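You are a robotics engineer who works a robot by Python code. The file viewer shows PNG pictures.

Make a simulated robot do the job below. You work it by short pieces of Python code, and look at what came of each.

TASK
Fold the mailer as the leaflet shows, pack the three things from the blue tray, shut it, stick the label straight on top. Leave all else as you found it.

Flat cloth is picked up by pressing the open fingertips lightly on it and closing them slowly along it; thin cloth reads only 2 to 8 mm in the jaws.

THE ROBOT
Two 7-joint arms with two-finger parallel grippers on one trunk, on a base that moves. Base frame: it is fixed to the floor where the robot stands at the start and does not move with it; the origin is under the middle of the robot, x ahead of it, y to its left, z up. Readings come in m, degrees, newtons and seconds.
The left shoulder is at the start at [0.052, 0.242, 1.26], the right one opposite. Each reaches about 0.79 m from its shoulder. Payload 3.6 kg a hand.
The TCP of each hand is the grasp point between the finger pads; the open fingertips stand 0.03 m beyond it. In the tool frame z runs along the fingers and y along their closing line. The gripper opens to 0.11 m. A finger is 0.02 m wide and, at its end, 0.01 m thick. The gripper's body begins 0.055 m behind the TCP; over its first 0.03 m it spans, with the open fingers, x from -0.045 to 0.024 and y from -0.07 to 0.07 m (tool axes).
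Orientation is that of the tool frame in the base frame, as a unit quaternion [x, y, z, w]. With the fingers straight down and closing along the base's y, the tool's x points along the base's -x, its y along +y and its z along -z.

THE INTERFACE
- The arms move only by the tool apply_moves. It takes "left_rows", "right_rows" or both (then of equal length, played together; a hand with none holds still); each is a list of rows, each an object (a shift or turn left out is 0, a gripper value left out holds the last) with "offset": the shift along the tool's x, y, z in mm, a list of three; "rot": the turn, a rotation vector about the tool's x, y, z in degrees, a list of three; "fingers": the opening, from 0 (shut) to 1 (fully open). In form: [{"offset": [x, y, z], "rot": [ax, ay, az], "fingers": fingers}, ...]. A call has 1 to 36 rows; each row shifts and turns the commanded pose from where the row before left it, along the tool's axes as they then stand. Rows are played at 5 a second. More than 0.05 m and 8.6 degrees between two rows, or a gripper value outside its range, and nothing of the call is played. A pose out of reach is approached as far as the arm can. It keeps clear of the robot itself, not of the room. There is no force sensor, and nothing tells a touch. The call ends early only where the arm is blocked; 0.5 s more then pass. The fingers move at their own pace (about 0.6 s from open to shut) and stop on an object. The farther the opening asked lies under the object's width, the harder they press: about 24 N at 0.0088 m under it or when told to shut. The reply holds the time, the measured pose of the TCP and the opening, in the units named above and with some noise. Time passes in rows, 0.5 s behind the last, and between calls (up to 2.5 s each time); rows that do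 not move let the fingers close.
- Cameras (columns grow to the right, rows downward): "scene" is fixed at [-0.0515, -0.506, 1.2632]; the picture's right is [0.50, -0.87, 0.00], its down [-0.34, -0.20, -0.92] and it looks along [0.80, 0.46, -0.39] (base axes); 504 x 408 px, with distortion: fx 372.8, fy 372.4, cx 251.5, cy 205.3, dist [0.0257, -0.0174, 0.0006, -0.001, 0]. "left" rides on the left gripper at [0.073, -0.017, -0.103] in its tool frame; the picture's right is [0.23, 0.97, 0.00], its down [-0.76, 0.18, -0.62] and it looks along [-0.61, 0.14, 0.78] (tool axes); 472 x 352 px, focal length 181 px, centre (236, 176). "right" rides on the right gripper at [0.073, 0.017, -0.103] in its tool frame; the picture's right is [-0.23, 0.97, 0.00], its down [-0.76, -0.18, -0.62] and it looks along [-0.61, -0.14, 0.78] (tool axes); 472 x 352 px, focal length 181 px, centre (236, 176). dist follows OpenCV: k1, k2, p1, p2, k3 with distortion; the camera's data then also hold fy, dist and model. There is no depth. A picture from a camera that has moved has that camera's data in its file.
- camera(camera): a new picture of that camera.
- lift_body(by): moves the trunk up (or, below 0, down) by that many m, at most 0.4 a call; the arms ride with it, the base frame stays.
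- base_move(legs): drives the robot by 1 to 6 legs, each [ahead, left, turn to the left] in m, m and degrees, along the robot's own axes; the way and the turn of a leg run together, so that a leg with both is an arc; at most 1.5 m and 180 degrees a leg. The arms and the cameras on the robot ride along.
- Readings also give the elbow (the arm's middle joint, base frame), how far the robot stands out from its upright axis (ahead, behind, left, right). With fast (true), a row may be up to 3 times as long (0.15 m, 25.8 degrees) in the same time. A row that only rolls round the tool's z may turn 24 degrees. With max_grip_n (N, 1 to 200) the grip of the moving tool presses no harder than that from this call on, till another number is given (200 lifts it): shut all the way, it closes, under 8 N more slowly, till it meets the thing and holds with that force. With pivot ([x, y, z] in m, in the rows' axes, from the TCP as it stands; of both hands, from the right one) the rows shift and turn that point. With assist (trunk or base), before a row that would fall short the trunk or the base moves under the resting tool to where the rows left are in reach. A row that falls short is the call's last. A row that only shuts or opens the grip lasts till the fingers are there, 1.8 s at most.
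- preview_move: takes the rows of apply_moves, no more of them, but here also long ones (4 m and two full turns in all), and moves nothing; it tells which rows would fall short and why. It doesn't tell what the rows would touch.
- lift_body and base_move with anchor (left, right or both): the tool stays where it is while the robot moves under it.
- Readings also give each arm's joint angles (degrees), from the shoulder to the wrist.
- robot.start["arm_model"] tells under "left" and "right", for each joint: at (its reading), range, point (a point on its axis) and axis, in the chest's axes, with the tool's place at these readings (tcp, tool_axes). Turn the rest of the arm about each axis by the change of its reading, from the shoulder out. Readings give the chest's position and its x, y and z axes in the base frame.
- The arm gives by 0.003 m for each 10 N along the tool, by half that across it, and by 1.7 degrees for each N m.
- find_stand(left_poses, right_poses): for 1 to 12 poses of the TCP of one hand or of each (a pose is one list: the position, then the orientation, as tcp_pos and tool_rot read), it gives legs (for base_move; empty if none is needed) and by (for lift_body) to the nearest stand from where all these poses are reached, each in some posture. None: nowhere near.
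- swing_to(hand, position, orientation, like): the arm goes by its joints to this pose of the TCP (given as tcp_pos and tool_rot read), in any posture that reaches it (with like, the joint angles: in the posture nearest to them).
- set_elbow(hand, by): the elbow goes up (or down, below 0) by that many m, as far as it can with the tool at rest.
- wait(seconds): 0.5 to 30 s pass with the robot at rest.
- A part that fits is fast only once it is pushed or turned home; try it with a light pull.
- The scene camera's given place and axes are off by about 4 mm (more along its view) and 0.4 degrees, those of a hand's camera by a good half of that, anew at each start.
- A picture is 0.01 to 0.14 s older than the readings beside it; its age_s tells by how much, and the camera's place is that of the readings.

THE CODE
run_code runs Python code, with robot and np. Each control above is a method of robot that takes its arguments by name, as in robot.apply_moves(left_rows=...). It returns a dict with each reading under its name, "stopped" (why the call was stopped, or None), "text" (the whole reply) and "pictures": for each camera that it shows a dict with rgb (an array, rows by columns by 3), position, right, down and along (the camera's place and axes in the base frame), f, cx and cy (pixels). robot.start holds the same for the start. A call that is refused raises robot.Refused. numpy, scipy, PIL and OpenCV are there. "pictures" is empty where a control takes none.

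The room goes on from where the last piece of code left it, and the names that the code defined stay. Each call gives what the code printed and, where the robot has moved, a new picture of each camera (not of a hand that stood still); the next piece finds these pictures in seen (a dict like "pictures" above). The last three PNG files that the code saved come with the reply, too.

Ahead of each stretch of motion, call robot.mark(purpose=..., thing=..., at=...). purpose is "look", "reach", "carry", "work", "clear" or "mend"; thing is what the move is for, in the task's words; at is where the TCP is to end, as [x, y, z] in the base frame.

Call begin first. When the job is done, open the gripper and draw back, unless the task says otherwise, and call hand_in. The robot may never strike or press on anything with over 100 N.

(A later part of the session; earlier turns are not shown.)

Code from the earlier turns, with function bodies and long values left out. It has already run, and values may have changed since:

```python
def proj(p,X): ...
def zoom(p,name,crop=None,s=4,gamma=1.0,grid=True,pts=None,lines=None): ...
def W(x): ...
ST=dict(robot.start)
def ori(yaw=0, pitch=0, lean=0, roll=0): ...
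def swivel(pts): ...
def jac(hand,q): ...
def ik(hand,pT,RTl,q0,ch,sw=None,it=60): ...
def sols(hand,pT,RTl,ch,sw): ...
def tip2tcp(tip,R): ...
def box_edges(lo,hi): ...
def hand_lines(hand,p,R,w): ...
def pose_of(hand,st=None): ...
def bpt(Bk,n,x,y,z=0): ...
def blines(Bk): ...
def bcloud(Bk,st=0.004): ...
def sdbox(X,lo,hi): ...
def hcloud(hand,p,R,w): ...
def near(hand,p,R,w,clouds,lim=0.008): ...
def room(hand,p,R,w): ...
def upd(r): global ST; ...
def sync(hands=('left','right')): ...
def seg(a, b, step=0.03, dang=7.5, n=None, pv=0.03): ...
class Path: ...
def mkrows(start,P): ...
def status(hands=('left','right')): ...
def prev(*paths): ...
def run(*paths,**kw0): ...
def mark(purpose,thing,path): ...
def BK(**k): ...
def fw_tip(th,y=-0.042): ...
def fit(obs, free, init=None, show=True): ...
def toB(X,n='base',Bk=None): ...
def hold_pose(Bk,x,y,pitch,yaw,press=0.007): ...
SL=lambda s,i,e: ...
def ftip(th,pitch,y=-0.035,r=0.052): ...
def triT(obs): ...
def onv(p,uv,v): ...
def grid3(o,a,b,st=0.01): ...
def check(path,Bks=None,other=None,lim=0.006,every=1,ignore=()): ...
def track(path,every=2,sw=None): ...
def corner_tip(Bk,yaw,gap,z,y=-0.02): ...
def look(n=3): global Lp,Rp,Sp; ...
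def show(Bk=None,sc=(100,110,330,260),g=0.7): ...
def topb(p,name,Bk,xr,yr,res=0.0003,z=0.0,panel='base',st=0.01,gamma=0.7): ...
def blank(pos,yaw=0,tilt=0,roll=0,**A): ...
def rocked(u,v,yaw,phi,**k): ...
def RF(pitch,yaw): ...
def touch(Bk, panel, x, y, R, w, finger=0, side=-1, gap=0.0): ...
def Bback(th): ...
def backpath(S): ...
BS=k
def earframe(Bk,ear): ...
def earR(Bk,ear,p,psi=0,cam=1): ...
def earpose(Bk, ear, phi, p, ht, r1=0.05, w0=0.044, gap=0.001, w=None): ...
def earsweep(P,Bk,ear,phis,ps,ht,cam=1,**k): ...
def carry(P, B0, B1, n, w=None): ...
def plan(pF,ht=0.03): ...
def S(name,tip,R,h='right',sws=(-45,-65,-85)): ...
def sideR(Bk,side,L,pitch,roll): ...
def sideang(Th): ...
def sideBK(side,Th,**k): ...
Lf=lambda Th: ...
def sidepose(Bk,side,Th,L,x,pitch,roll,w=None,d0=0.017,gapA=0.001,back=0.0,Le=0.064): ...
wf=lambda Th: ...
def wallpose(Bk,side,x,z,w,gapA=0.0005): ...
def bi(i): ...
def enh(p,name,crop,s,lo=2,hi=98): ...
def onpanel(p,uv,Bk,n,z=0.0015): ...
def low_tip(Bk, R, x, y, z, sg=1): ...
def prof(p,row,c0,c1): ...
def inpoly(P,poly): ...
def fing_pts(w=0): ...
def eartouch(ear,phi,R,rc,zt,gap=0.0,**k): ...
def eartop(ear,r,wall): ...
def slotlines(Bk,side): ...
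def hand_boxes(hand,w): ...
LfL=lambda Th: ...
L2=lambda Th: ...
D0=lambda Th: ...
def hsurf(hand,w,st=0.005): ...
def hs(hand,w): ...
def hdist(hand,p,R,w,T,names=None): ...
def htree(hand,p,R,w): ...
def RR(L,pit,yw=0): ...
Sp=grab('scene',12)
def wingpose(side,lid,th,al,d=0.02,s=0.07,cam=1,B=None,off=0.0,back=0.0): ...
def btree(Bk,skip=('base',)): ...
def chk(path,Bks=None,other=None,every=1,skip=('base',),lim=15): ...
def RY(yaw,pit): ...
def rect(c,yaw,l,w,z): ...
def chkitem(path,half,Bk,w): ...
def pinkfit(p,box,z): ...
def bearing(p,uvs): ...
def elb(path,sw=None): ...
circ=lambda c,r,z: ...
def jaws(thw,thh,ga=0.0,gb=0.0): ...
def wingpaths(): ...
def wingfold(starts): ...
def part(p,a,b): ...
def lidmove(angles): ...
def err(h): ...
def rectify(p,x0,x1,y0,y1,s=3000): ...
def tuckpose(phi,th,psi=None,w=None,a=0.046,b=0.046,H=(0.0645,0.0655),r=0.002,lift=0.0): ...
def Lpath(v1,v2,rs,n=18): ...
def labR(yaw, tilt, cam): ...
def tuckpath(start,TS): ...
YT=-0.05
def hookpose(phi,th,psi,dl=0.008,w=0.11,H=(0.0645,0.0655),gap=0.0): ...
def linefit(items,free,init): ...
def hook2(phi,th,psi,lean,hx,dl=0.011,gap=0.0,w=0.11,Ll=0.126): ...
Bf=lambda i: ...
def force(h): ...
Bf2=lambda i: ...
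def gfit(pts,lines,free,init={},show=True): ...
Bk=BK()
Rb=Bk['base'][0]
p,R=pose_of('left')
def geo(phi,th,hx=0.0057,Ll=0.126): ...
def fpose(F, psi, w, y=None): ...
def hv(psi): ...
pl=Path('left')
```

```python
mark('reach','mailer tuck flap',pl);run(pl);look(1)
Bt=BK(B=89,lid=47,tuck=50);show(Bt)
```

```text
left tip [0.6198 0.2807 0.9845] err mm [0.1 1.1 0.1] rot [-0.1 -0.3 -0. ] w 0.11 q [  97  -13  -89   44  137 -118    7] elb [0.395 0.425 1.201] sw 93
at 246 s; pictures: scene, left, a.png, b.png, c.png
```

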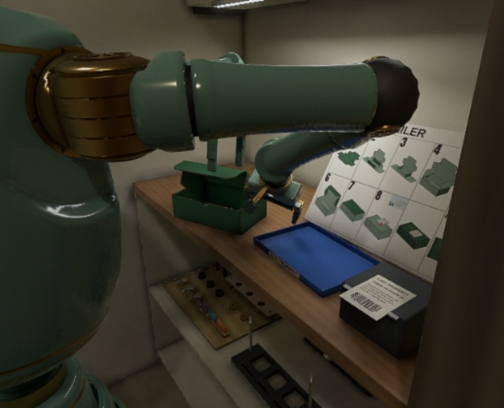

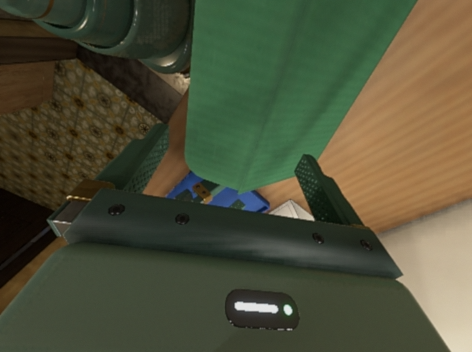

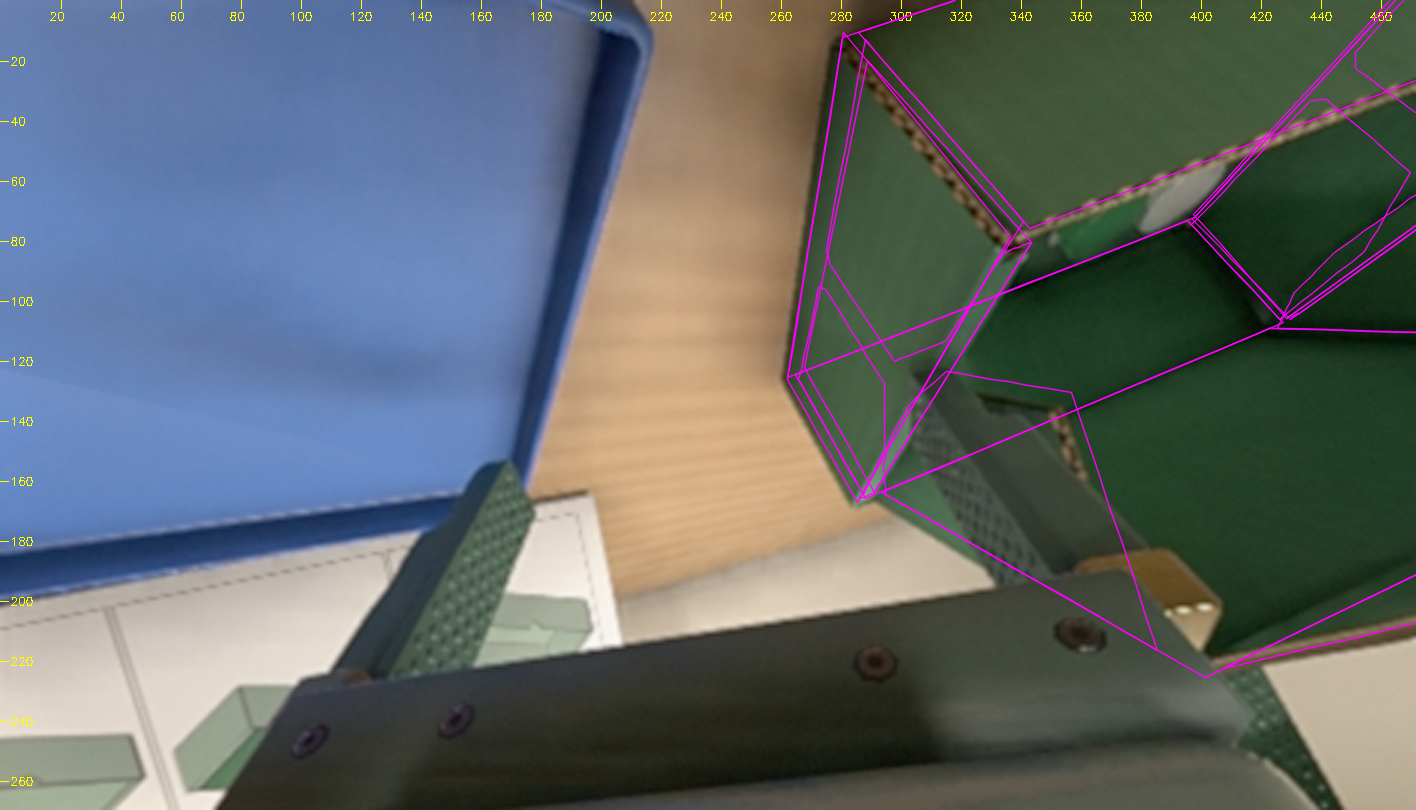

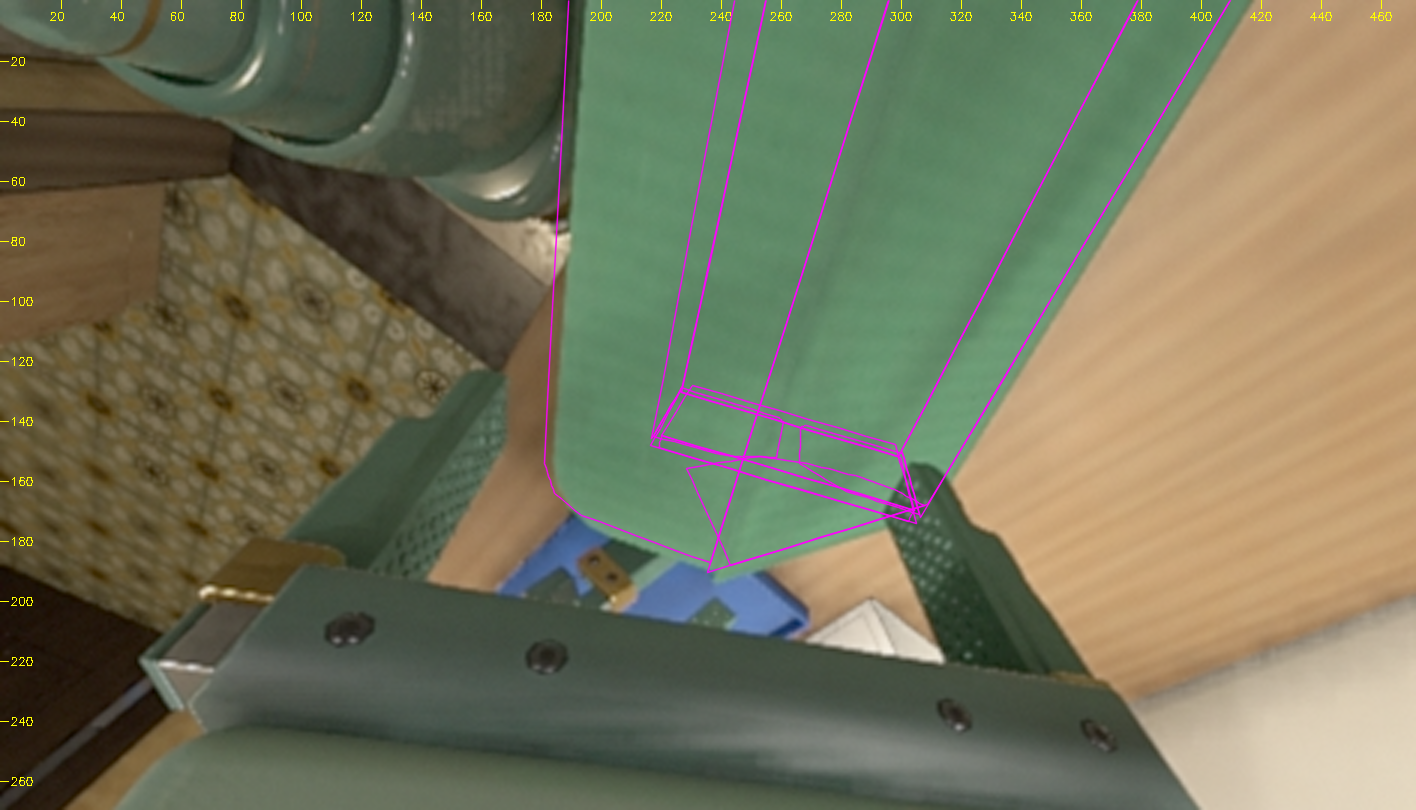

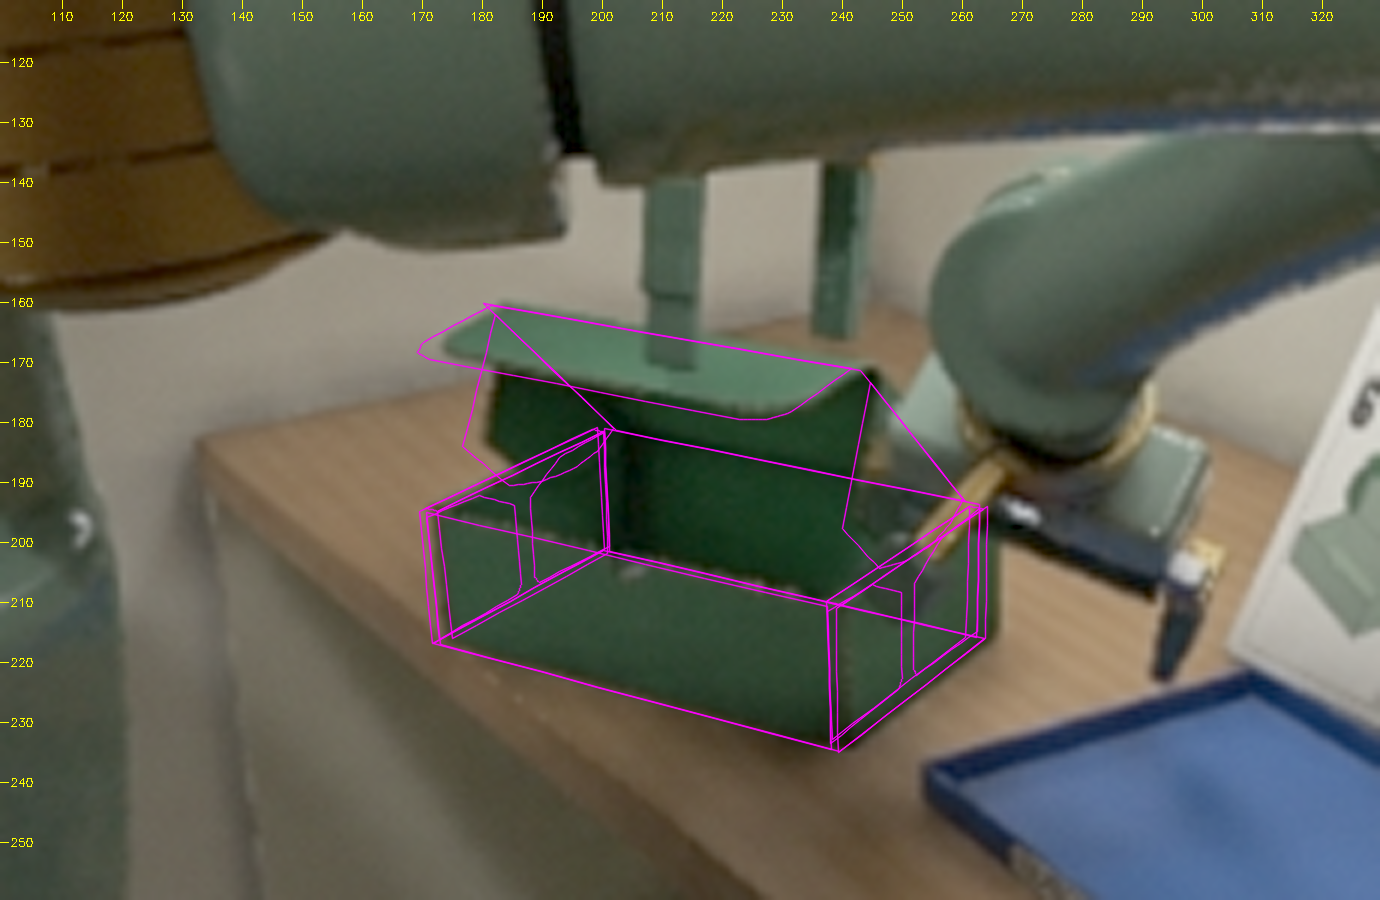

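```python
zoom(Lp,'b.png',(150,0,440,220),4,0.9)
LL_=[(Lp,[(193.5,10),(190,80),(185,150)],'tuck',(0.06,-0.07,-0.0015),(0.06,0.0,-0.0015)),(Lp,[(416,0),(313,160)],'B',(0.0655,-0.1,-0.0015),(0.0655,0.0,-0.0015))]
PL_=[(Lp,(238.5,193),'lid',0.126,-0.099,-0.0015)]
LR_=[(Rp,[(412,223.5),(470,210)],'tuck',(0.0,-0.093,0),(0.03,-0.093,0))]
PS_=[(Sp,(183,160),'lid',0.126,0.0975,-0.0015),(Sp,(245,171),'lid',0.126,-0.0975,-0.0015)]
k1=gfit(PL_,LL_+LR_,['lid','B','tuck'],dict(B=86,lid=50,tuck=50))
zoom(Rp,'a.png',(300,100,472,270),5,0.7,lines=blines(blank(**k1)));zoom(Lp,'c.png',(150,0,440,220),4,0.9,lines=blines(blank(**k1)))
print(force('right'))
```

```text
{'lid': 48.0, 'B': 86.8, 'tuck': 51.7} [ 1.1  1.8 -0.1  0.9  0.4  0.8 -3.2  0.1  0.4]
[-17.1 -11.6 -45.7]
at 246 s; pictures: b.png, a.png, c.png
```

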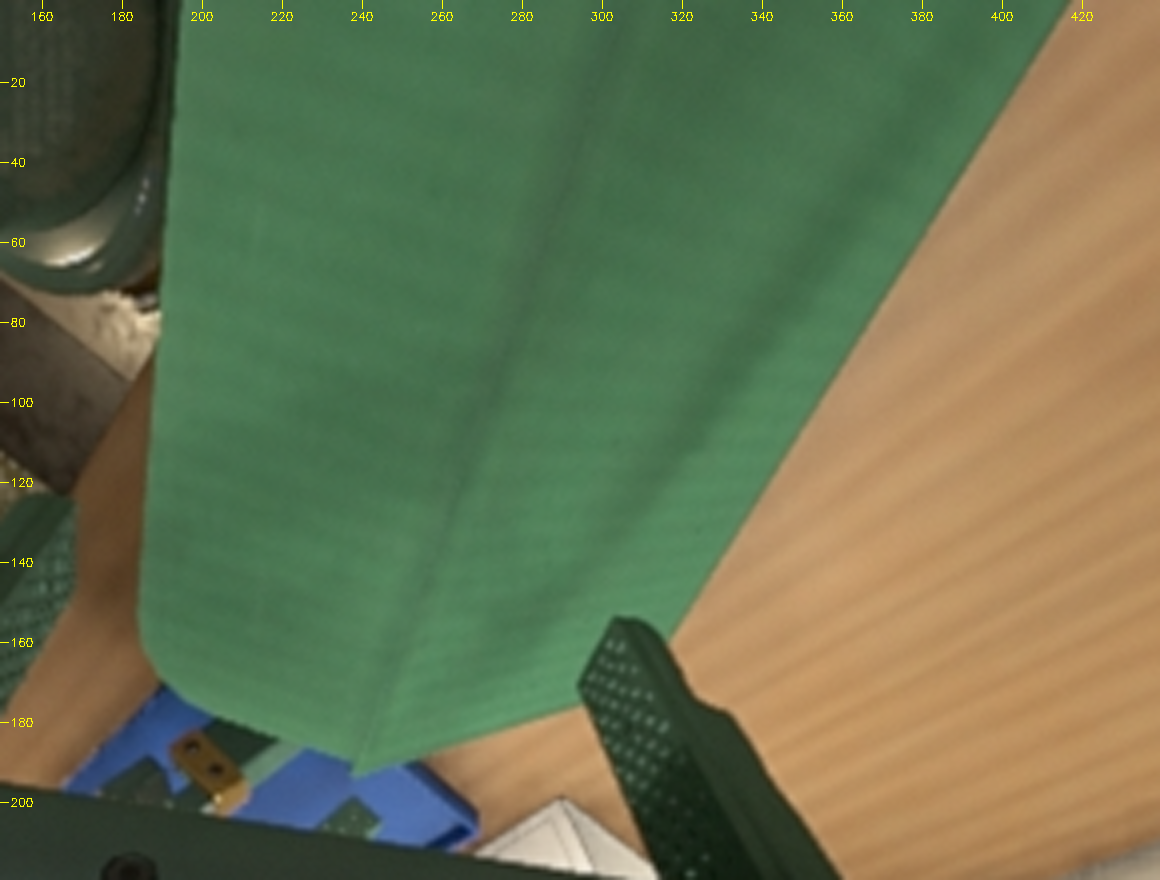

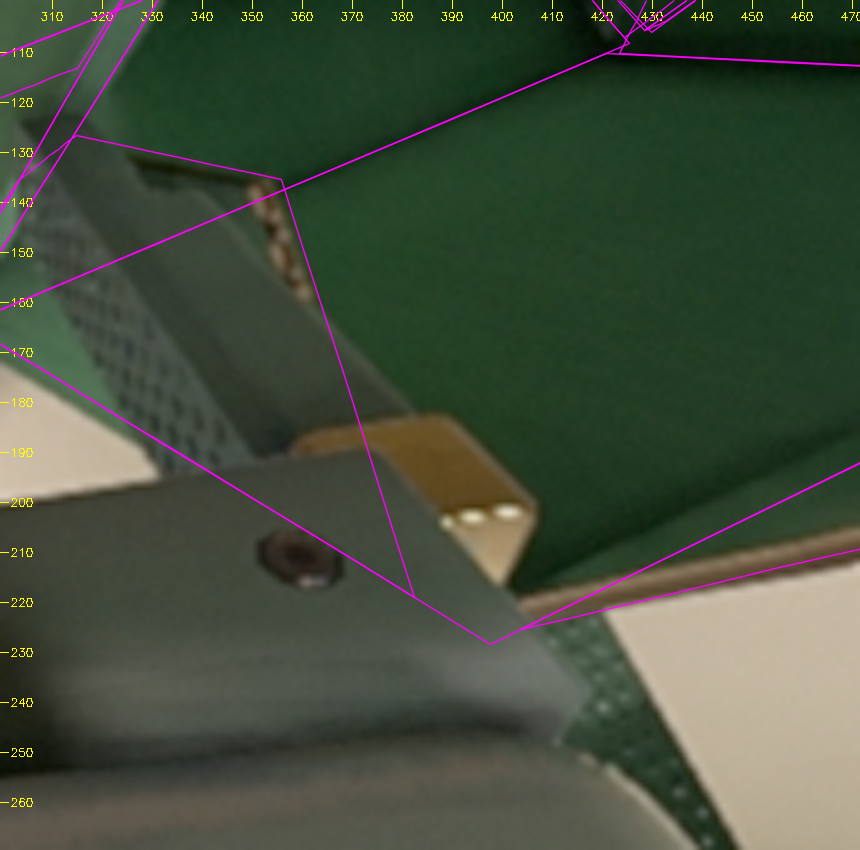

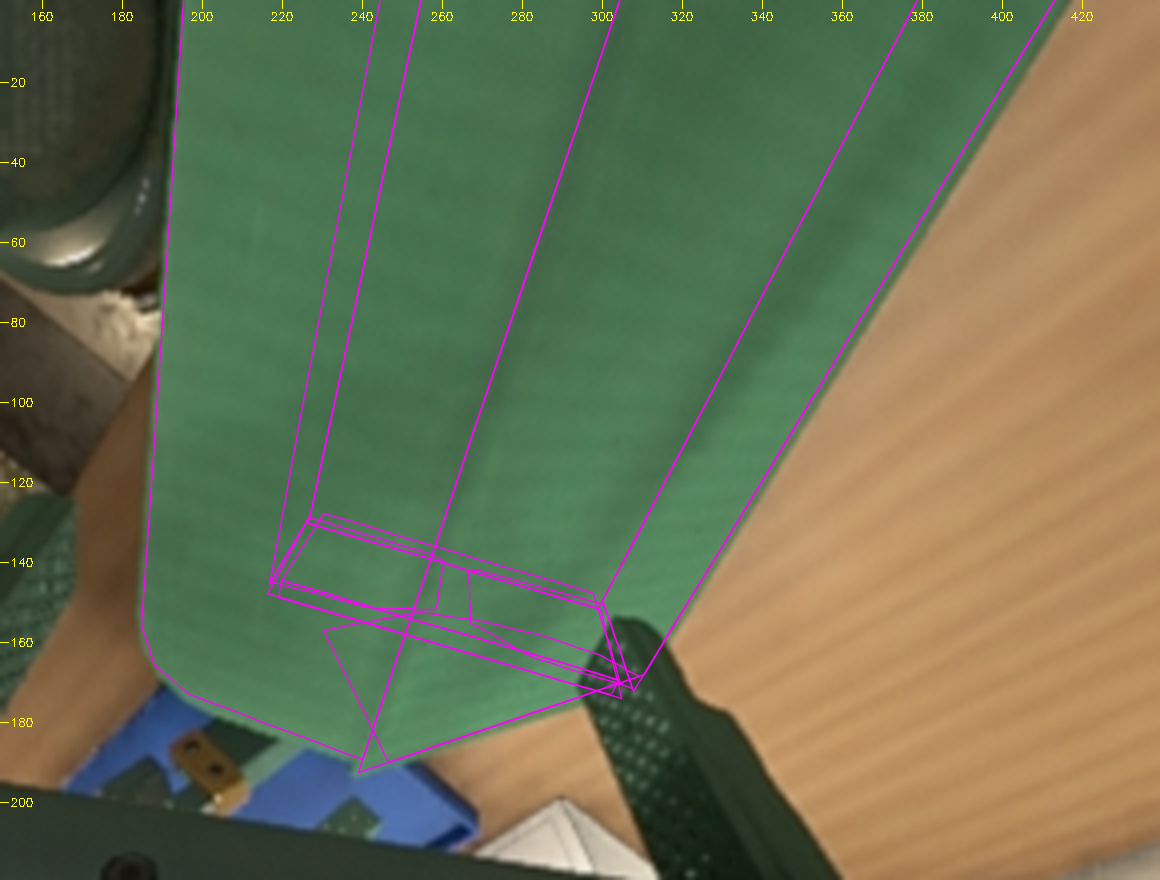

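```python
from scipy.optimize import brentq
def pinch(phi,th,w=0.06,b=0.038,clr=0.002,off=0.0,hx=0.004,pr=True):
    H,C,es,no,et,nt=geo(phi,th,hx);F=C+b*et+(0.0015+off-0.0025*np.clip((th-50)/57,0,1.1))*nt
    psi=brentq(lambda ps:(F+w*hv(ps-90)-H)@no-0.0015-clr,phi+5,phi+88)
    if pr: print(phi,th,'F',(F*1000).round(1),'psi',round(psi,1),'s',round((F+w*hv(psi-90)-H)@es*1000),'E',((C+0.062*et)*1000).round(1))
    return fpose(F,psi,w)
pl=Path('left')
pl.to(*fpose((-0.072,0.166),80,0.075),n=1).to(*fpose((-0.061,0.160),80,0.06),n=1).hold(1)
H,C,es,no,et,nt=geo(45.5,50.5,0.004);pl.to(*fpose(C+0.038*et+0.0015*nt,80,0.06),n=1)
TS=[(45.5,60),(45.5,70),(46,80),(47,90),(49,98),(52,104),(55,107)]
for ph,th in TS: pl.to(*pinch(ph,th),n=1)
chk(pl,None,Path('right'));prev(pl)
p2=Path('left',pl.cur)
for ph,th in [(59,110),(63,110),(66.5,109)]: p2.to(*pinch(ph,th),n=1)
chk(p2,None,Path('right'))
```

```text
45.5 60 F [-58.3 144.6] psi 82.2 s 98 E [-81.1 137.1]
45.5 70 F [-55.9 137.9] psi 86.0 s 94 E [-77.3 127. ]
46 80 F [-53.  130.7] psi 89.0 s 89 E [-72.3 116.5]
47 90 F [-49.4 123.4] psi 90.8 s 82 E [-65.9 106. ]
49 98 F [-46.8 115.9] psi 92.2 s 76 E [-60.4  96.1]
52 104 F [-45.5 107.9] psi 94.0 s 71 E [-56.   86.3]
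55 107 F [-45.5 101.2] psi 96.2 s 69 E [-53.9  78.7]
left 11 every row is in reach
59 110 F [-45.6  92.8] psi 99.3 s 66 E [-51.3  69.4]
63 110 F [-47.3  84.7] psi 103.3 s 66 E [-51.3  61.1]
66.5 109 F [-48.9  77.7] psi 107.1 s 67 E [-51.9  53.8]
at 246 s; pictures: scene
```

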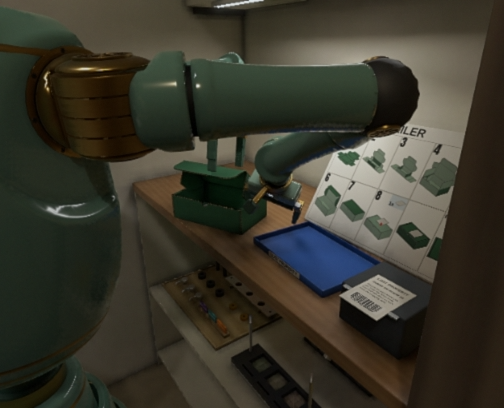

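```python
mark('work','mailer tuck flap',pl);run(pl);look(1)
print(force('left'),force('right'))
Bt=BK(B=86.5,lid=58.5,tuck=107);show(Bt,sc=(150,130,300,245))
```

```text
left tip [0.6362 0.2873 0.9363] err mm [-0.8 -0.5  0.8] rot [-0.4  0.2  0.1] w 0.0611 q [ 96  -7 -96  62 116 -98  10] elb [0.391 0.454 1.184] sw 99
[ 5.  -0.1 -2.4] [-16.2 -11.8 -46.3]
at 249 s; pictures: scene, left, a.png, b.png, c.png
```

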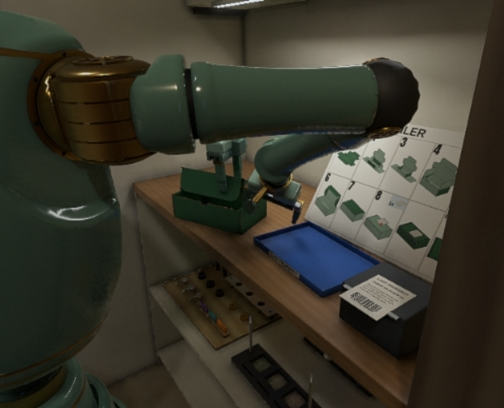

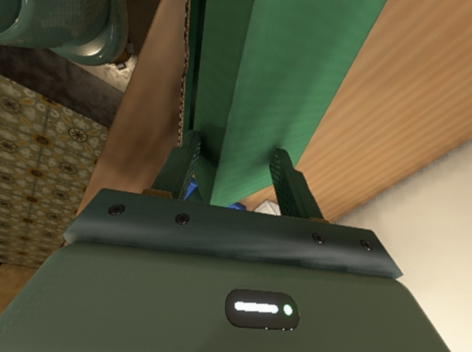

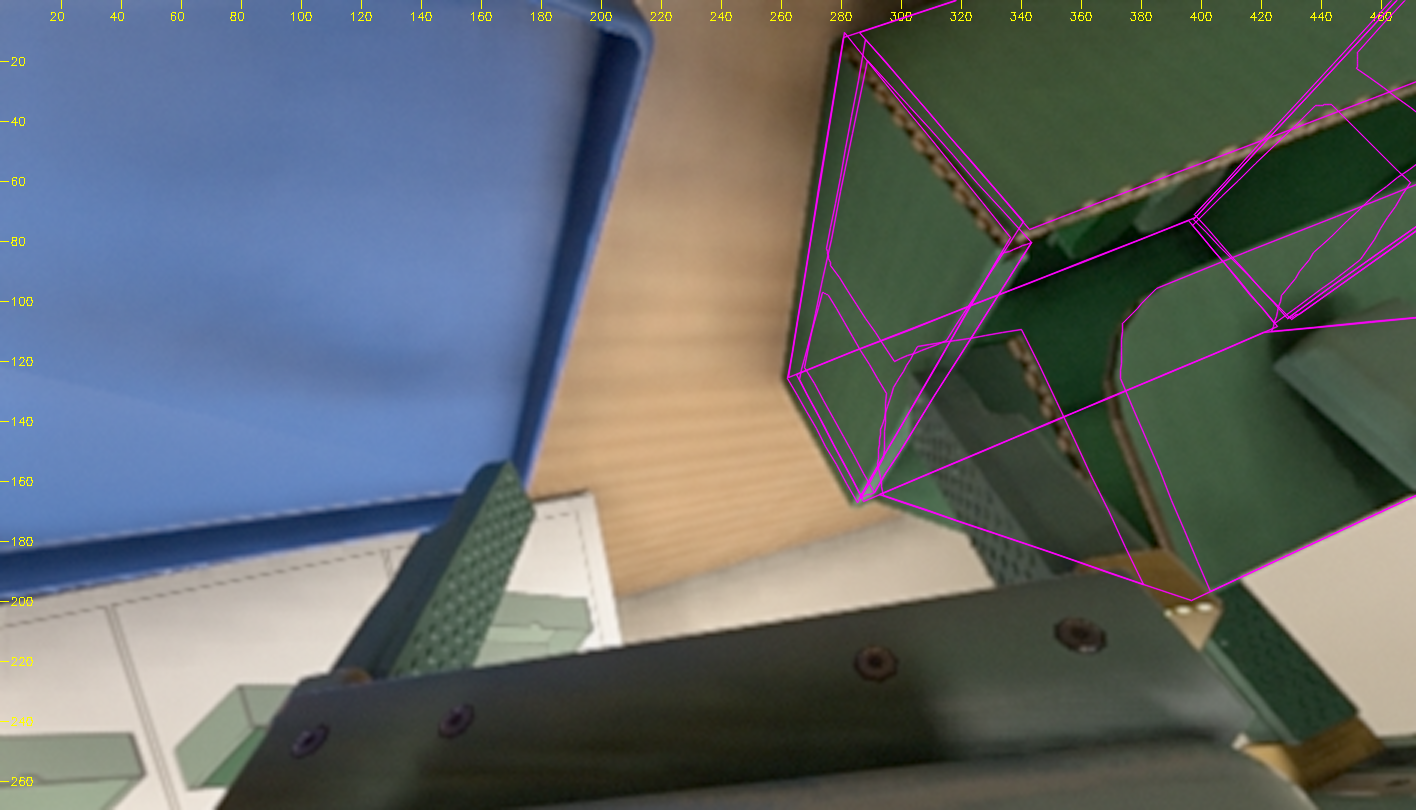

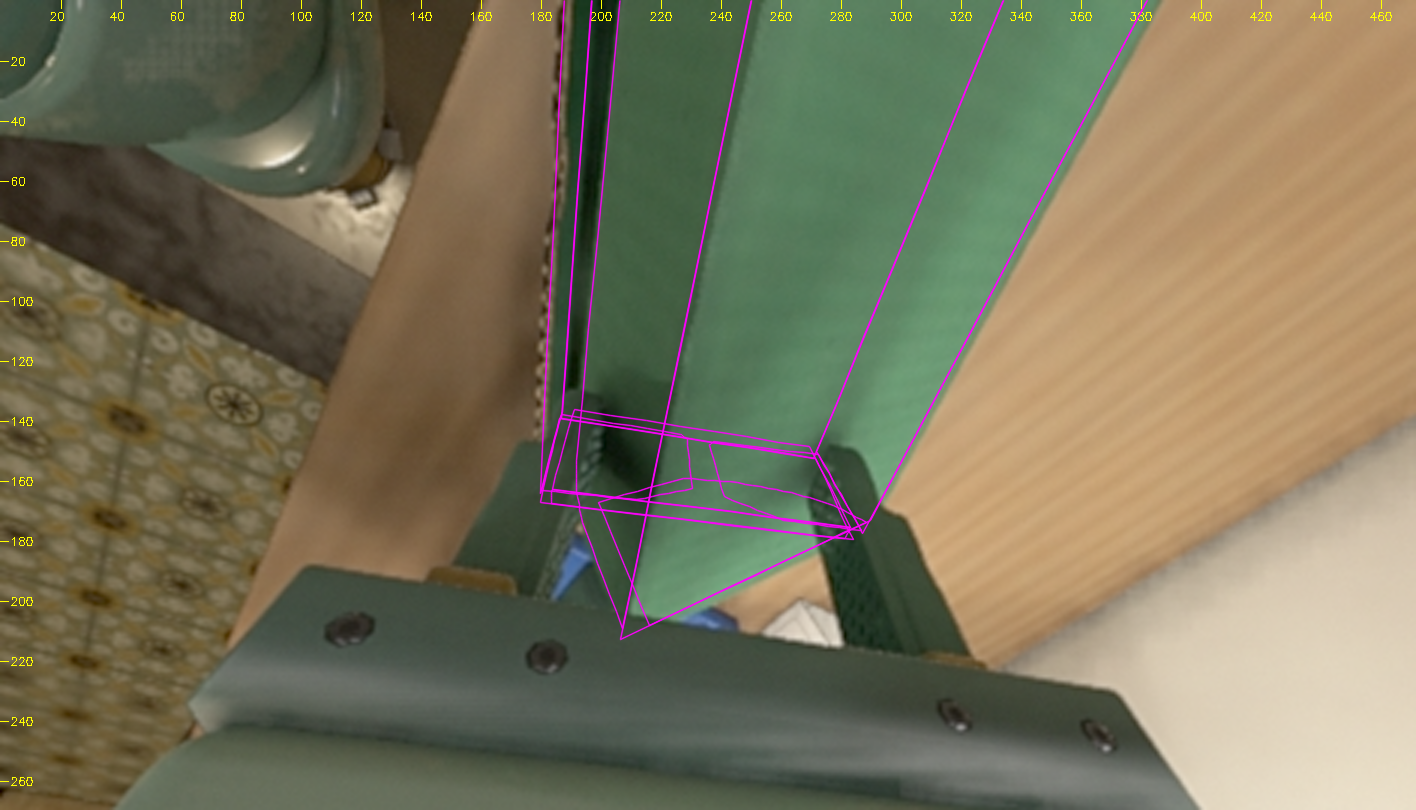

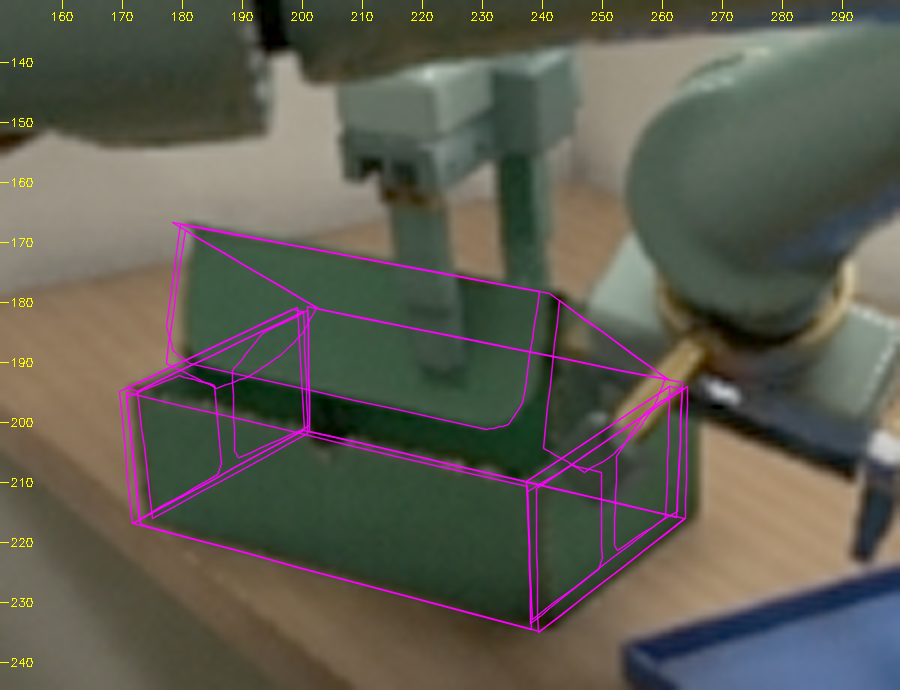

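```python
def rpose(phi,s,psi,w,press=0.0,hx=0.004):
    # rear finger's pad-side tip edge on the lid
    H,C,es,no,et,nt=geo(phi,90,hx);Q=H+s*es+(0.0015-press)*no
    print(phi,'rear',(Q*1000).round(1),'front',((Q-w*hv(psi-90))*1000).round(1))
    return fpose(Q-w*hv(psi-90),psi,w)
pl=Path('left')
for ph,th in [(59,108),(63,107),(67.5,105)]: pl.to(*pinch(ph,th),n=1)
pl.to(*rpose(68,0.069,103,0.072),n=1).to(*rpose(69,0.069,98,0.088),n=1).hold(1)
chk(pl,None,Path('right'));prev(pl)
mark('work','mailer tuck flap',pl);run(pl);look(1)
print(force('left'),force('right'))
Bt=BK(B=86.5,lid=72.5,tuck=93);show(Bt,sc=(150,130,300,245))
```

```text
59 108 F [-47.  93.] psi 99.9 s 68 E [-53.5  69.9]
63 107 F [-49.4  85. ] psi 104.2 s 69 E [-54.5  61.5]
67.5 105 F [-52.   75.8] psi 109.3 s 71 E [-56.   52.1]
68 rear [ 5.1 92.6] front [-65.1  76.4]
69 rear [ 4.6 91.5] front [-82.5  79.3]
left 6 every row is in reach
left tip [0.6174 0.2796 0.9185] err mm [1.5 1.8 2.1] rot [ 0.1 -0.4  0. ] w 0.0885 q [ 95  -5 -99  71 111 -95  16] elb [0.388 0.465 1.183] sw 101
[-13.5  -6.9  -8. ] [-16.5 -13.7 -46.2]
at 250 s; pictures: scene, left, a.png, b.png, c.png
```

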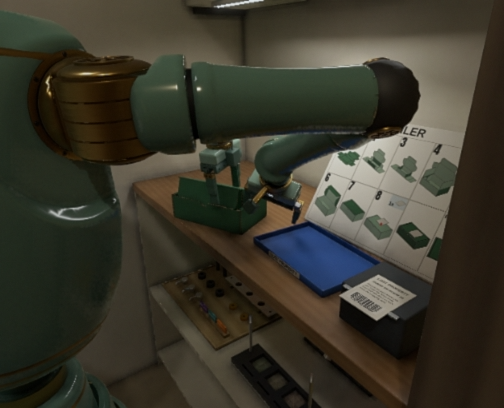

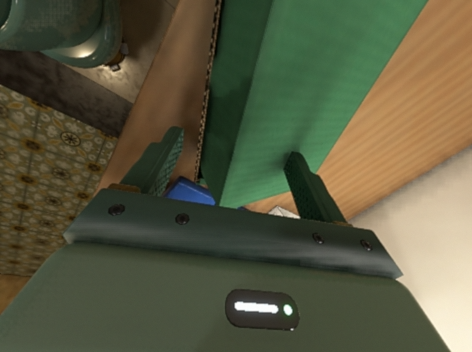

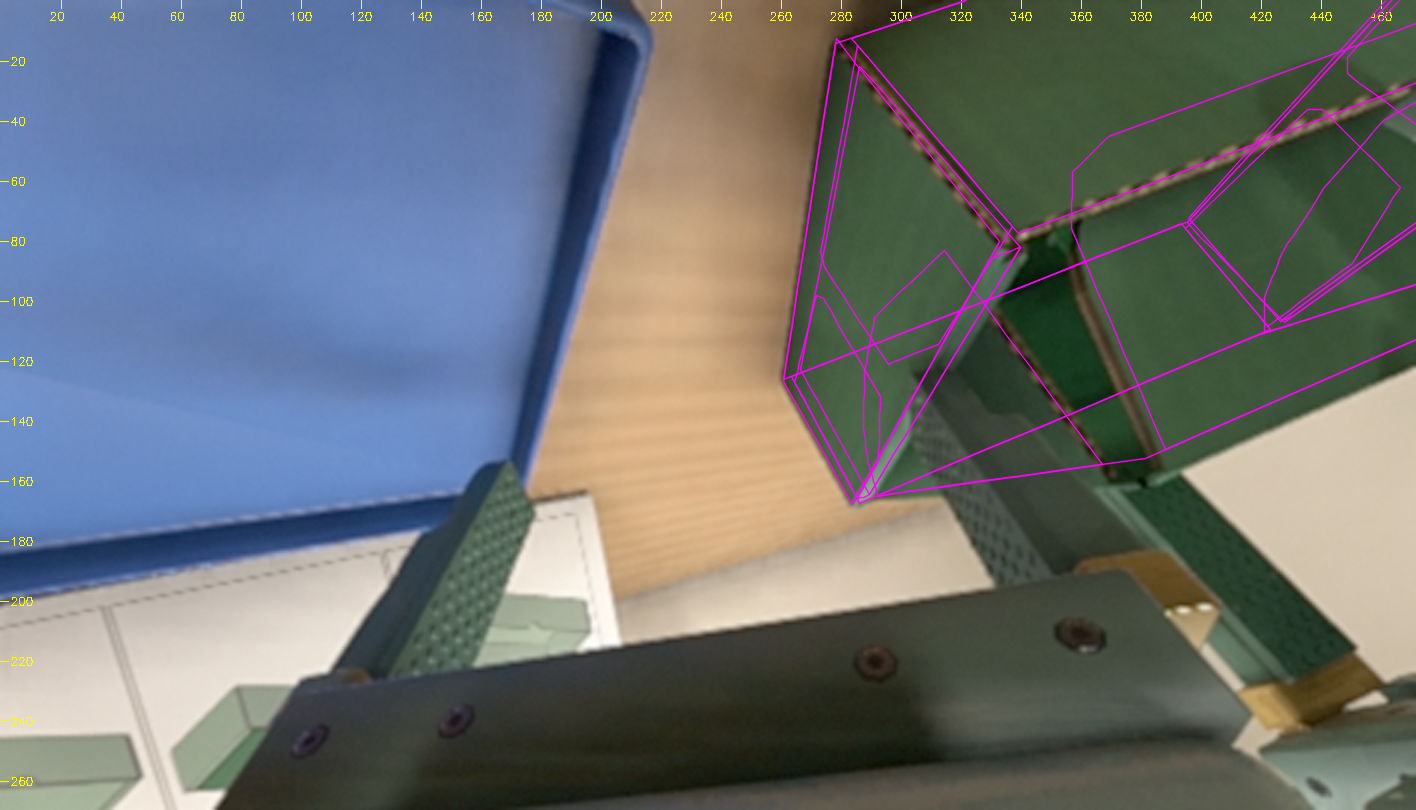

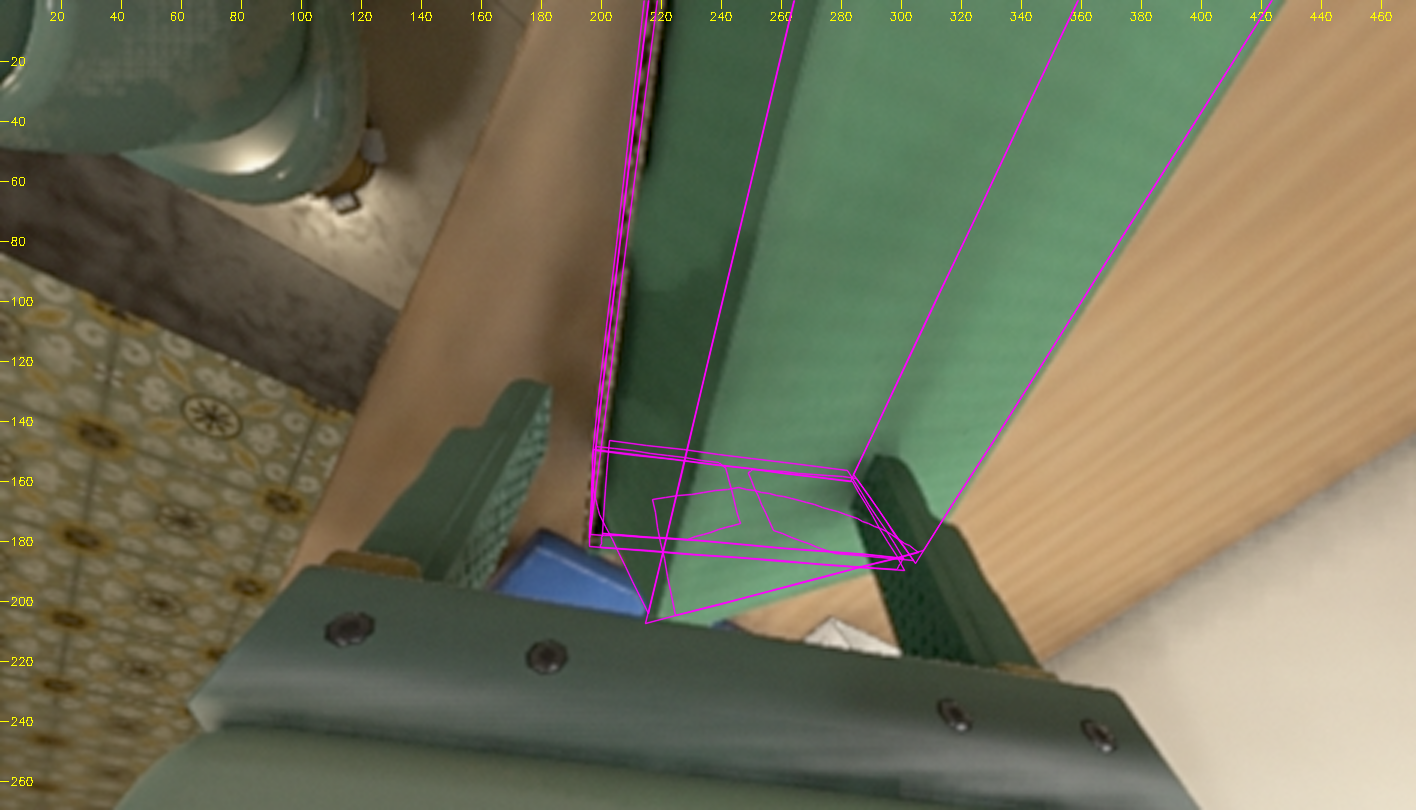

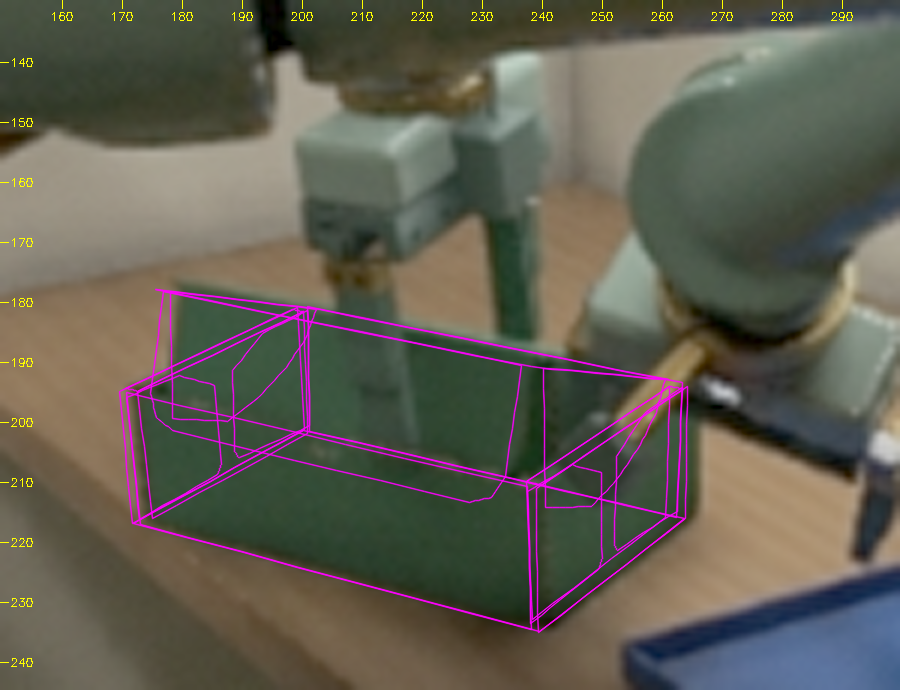

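```python
pl=Path('left')
for ph,ps,pr in [(73,97,0.001),(78,95.5,0.002),(83,94,0.003),(87,92.5,0.004),(90.5,91.5,0.005)]: pl.to(*rpose(ph,0.068,ps,0.088,pr,hx=0.0045),n=1)
chk(pl,None,Path('right'));prev(pl)
mark('work','mailer lid',pl);run(pl);look(1)
print(force('left'),force('right'))
Bt=BK(B=88,lid=92,tuck=90);show(Bt,sc=(150,130,300,245))
```

```text
73 rear [ 4.1 85.8] front [-83.2  75. ]
78 rear [ 2.4 79. ] front [-85.2  70.6]
83 rear [ 1.3 72.2] front [-86.5  66.1]
87 rear [ 1.  66.5] front [-87.   62.6]
90.5 rear [ 1.  61.3] front [-86.9  59. ]
left 5 every row is in reach
left tip [0.6131 0.2779 0.8957] err mm [0.7 1.8 4.6] rot [-0.  -0.6  0. ] w 0.0872 q [ 92  -7 -98  63 115 -96  10] elb [0.385 0.454 1.16 ] sw 98
[ -8.   -9.5 -15.3] [-15.6 -14.5 -46.9]
at 251 s; pictures: scene, left, a.png, b.png, c.png
```

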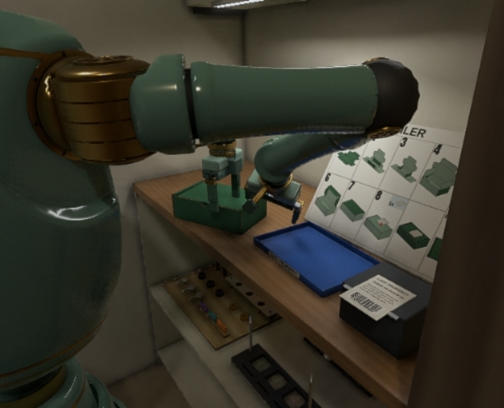

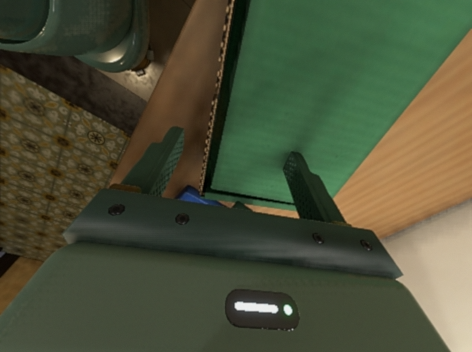

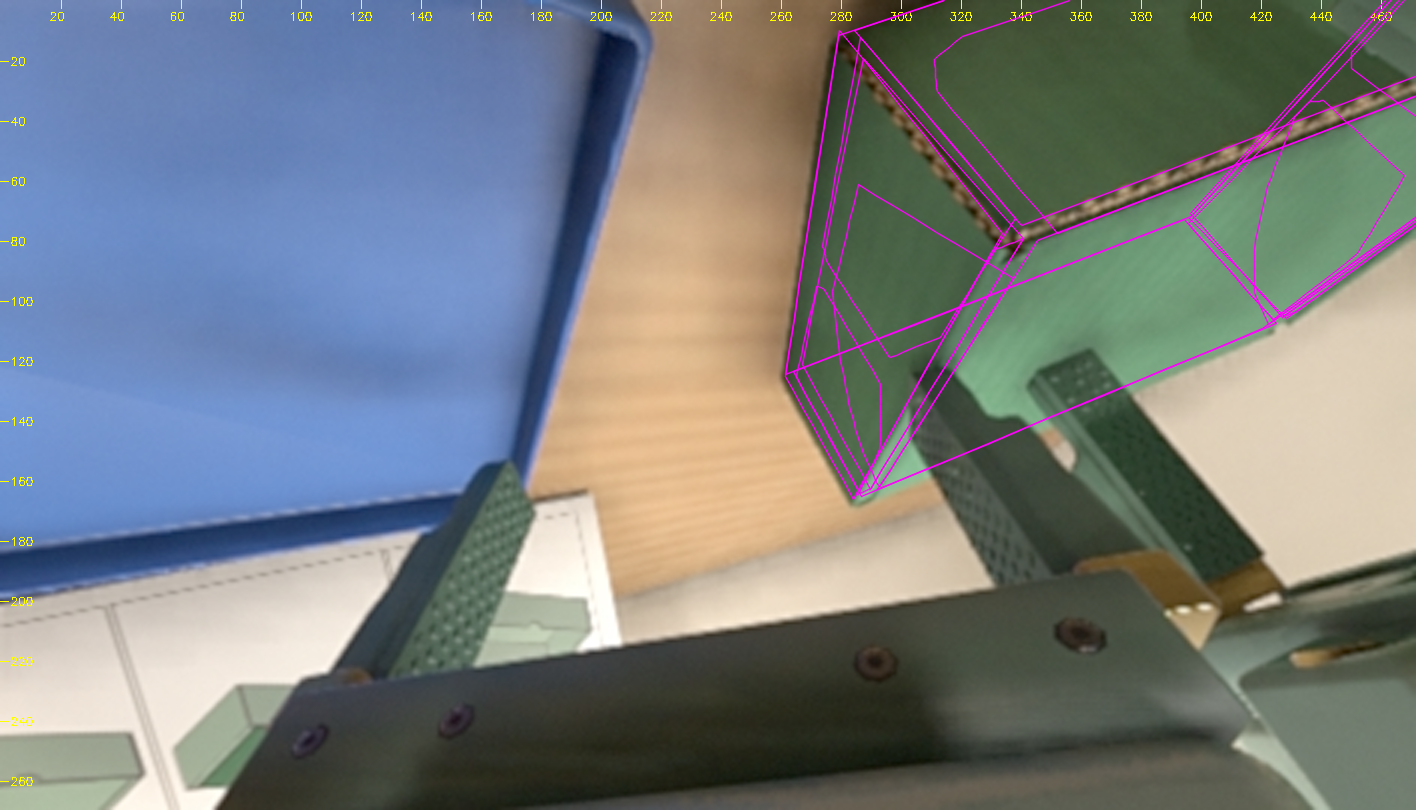

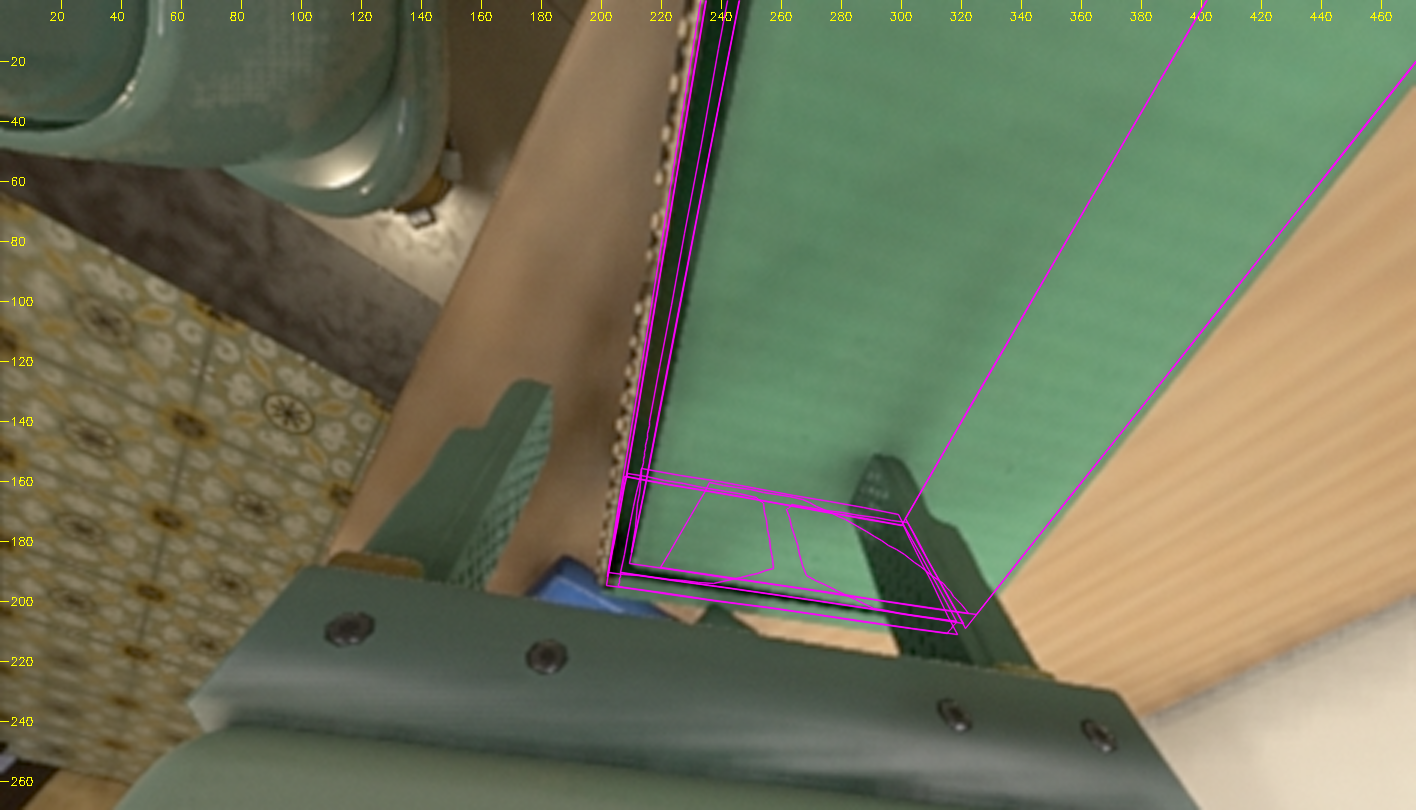

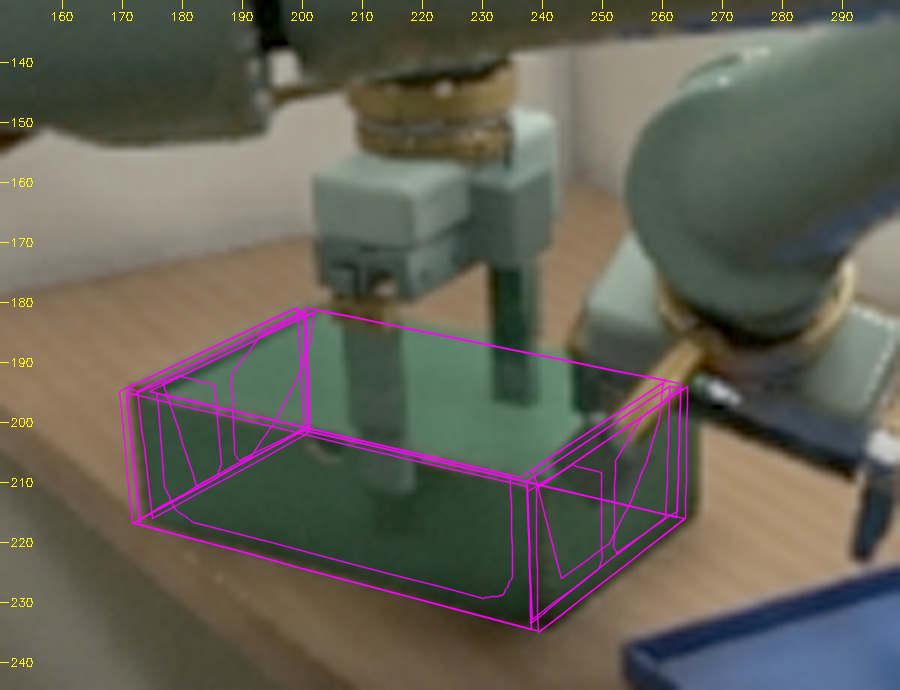

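```python
zoom(Rp,'a.png',(250,0,472,200),5,0.7);zoom(Lp,'b.png',(180,0,472,230),4,0.7);zoom(Sp,'c.png',(160,160,280,245),11,0.6)
```

```text
at 251 s; pictures: a.png, b.png, c.png
```

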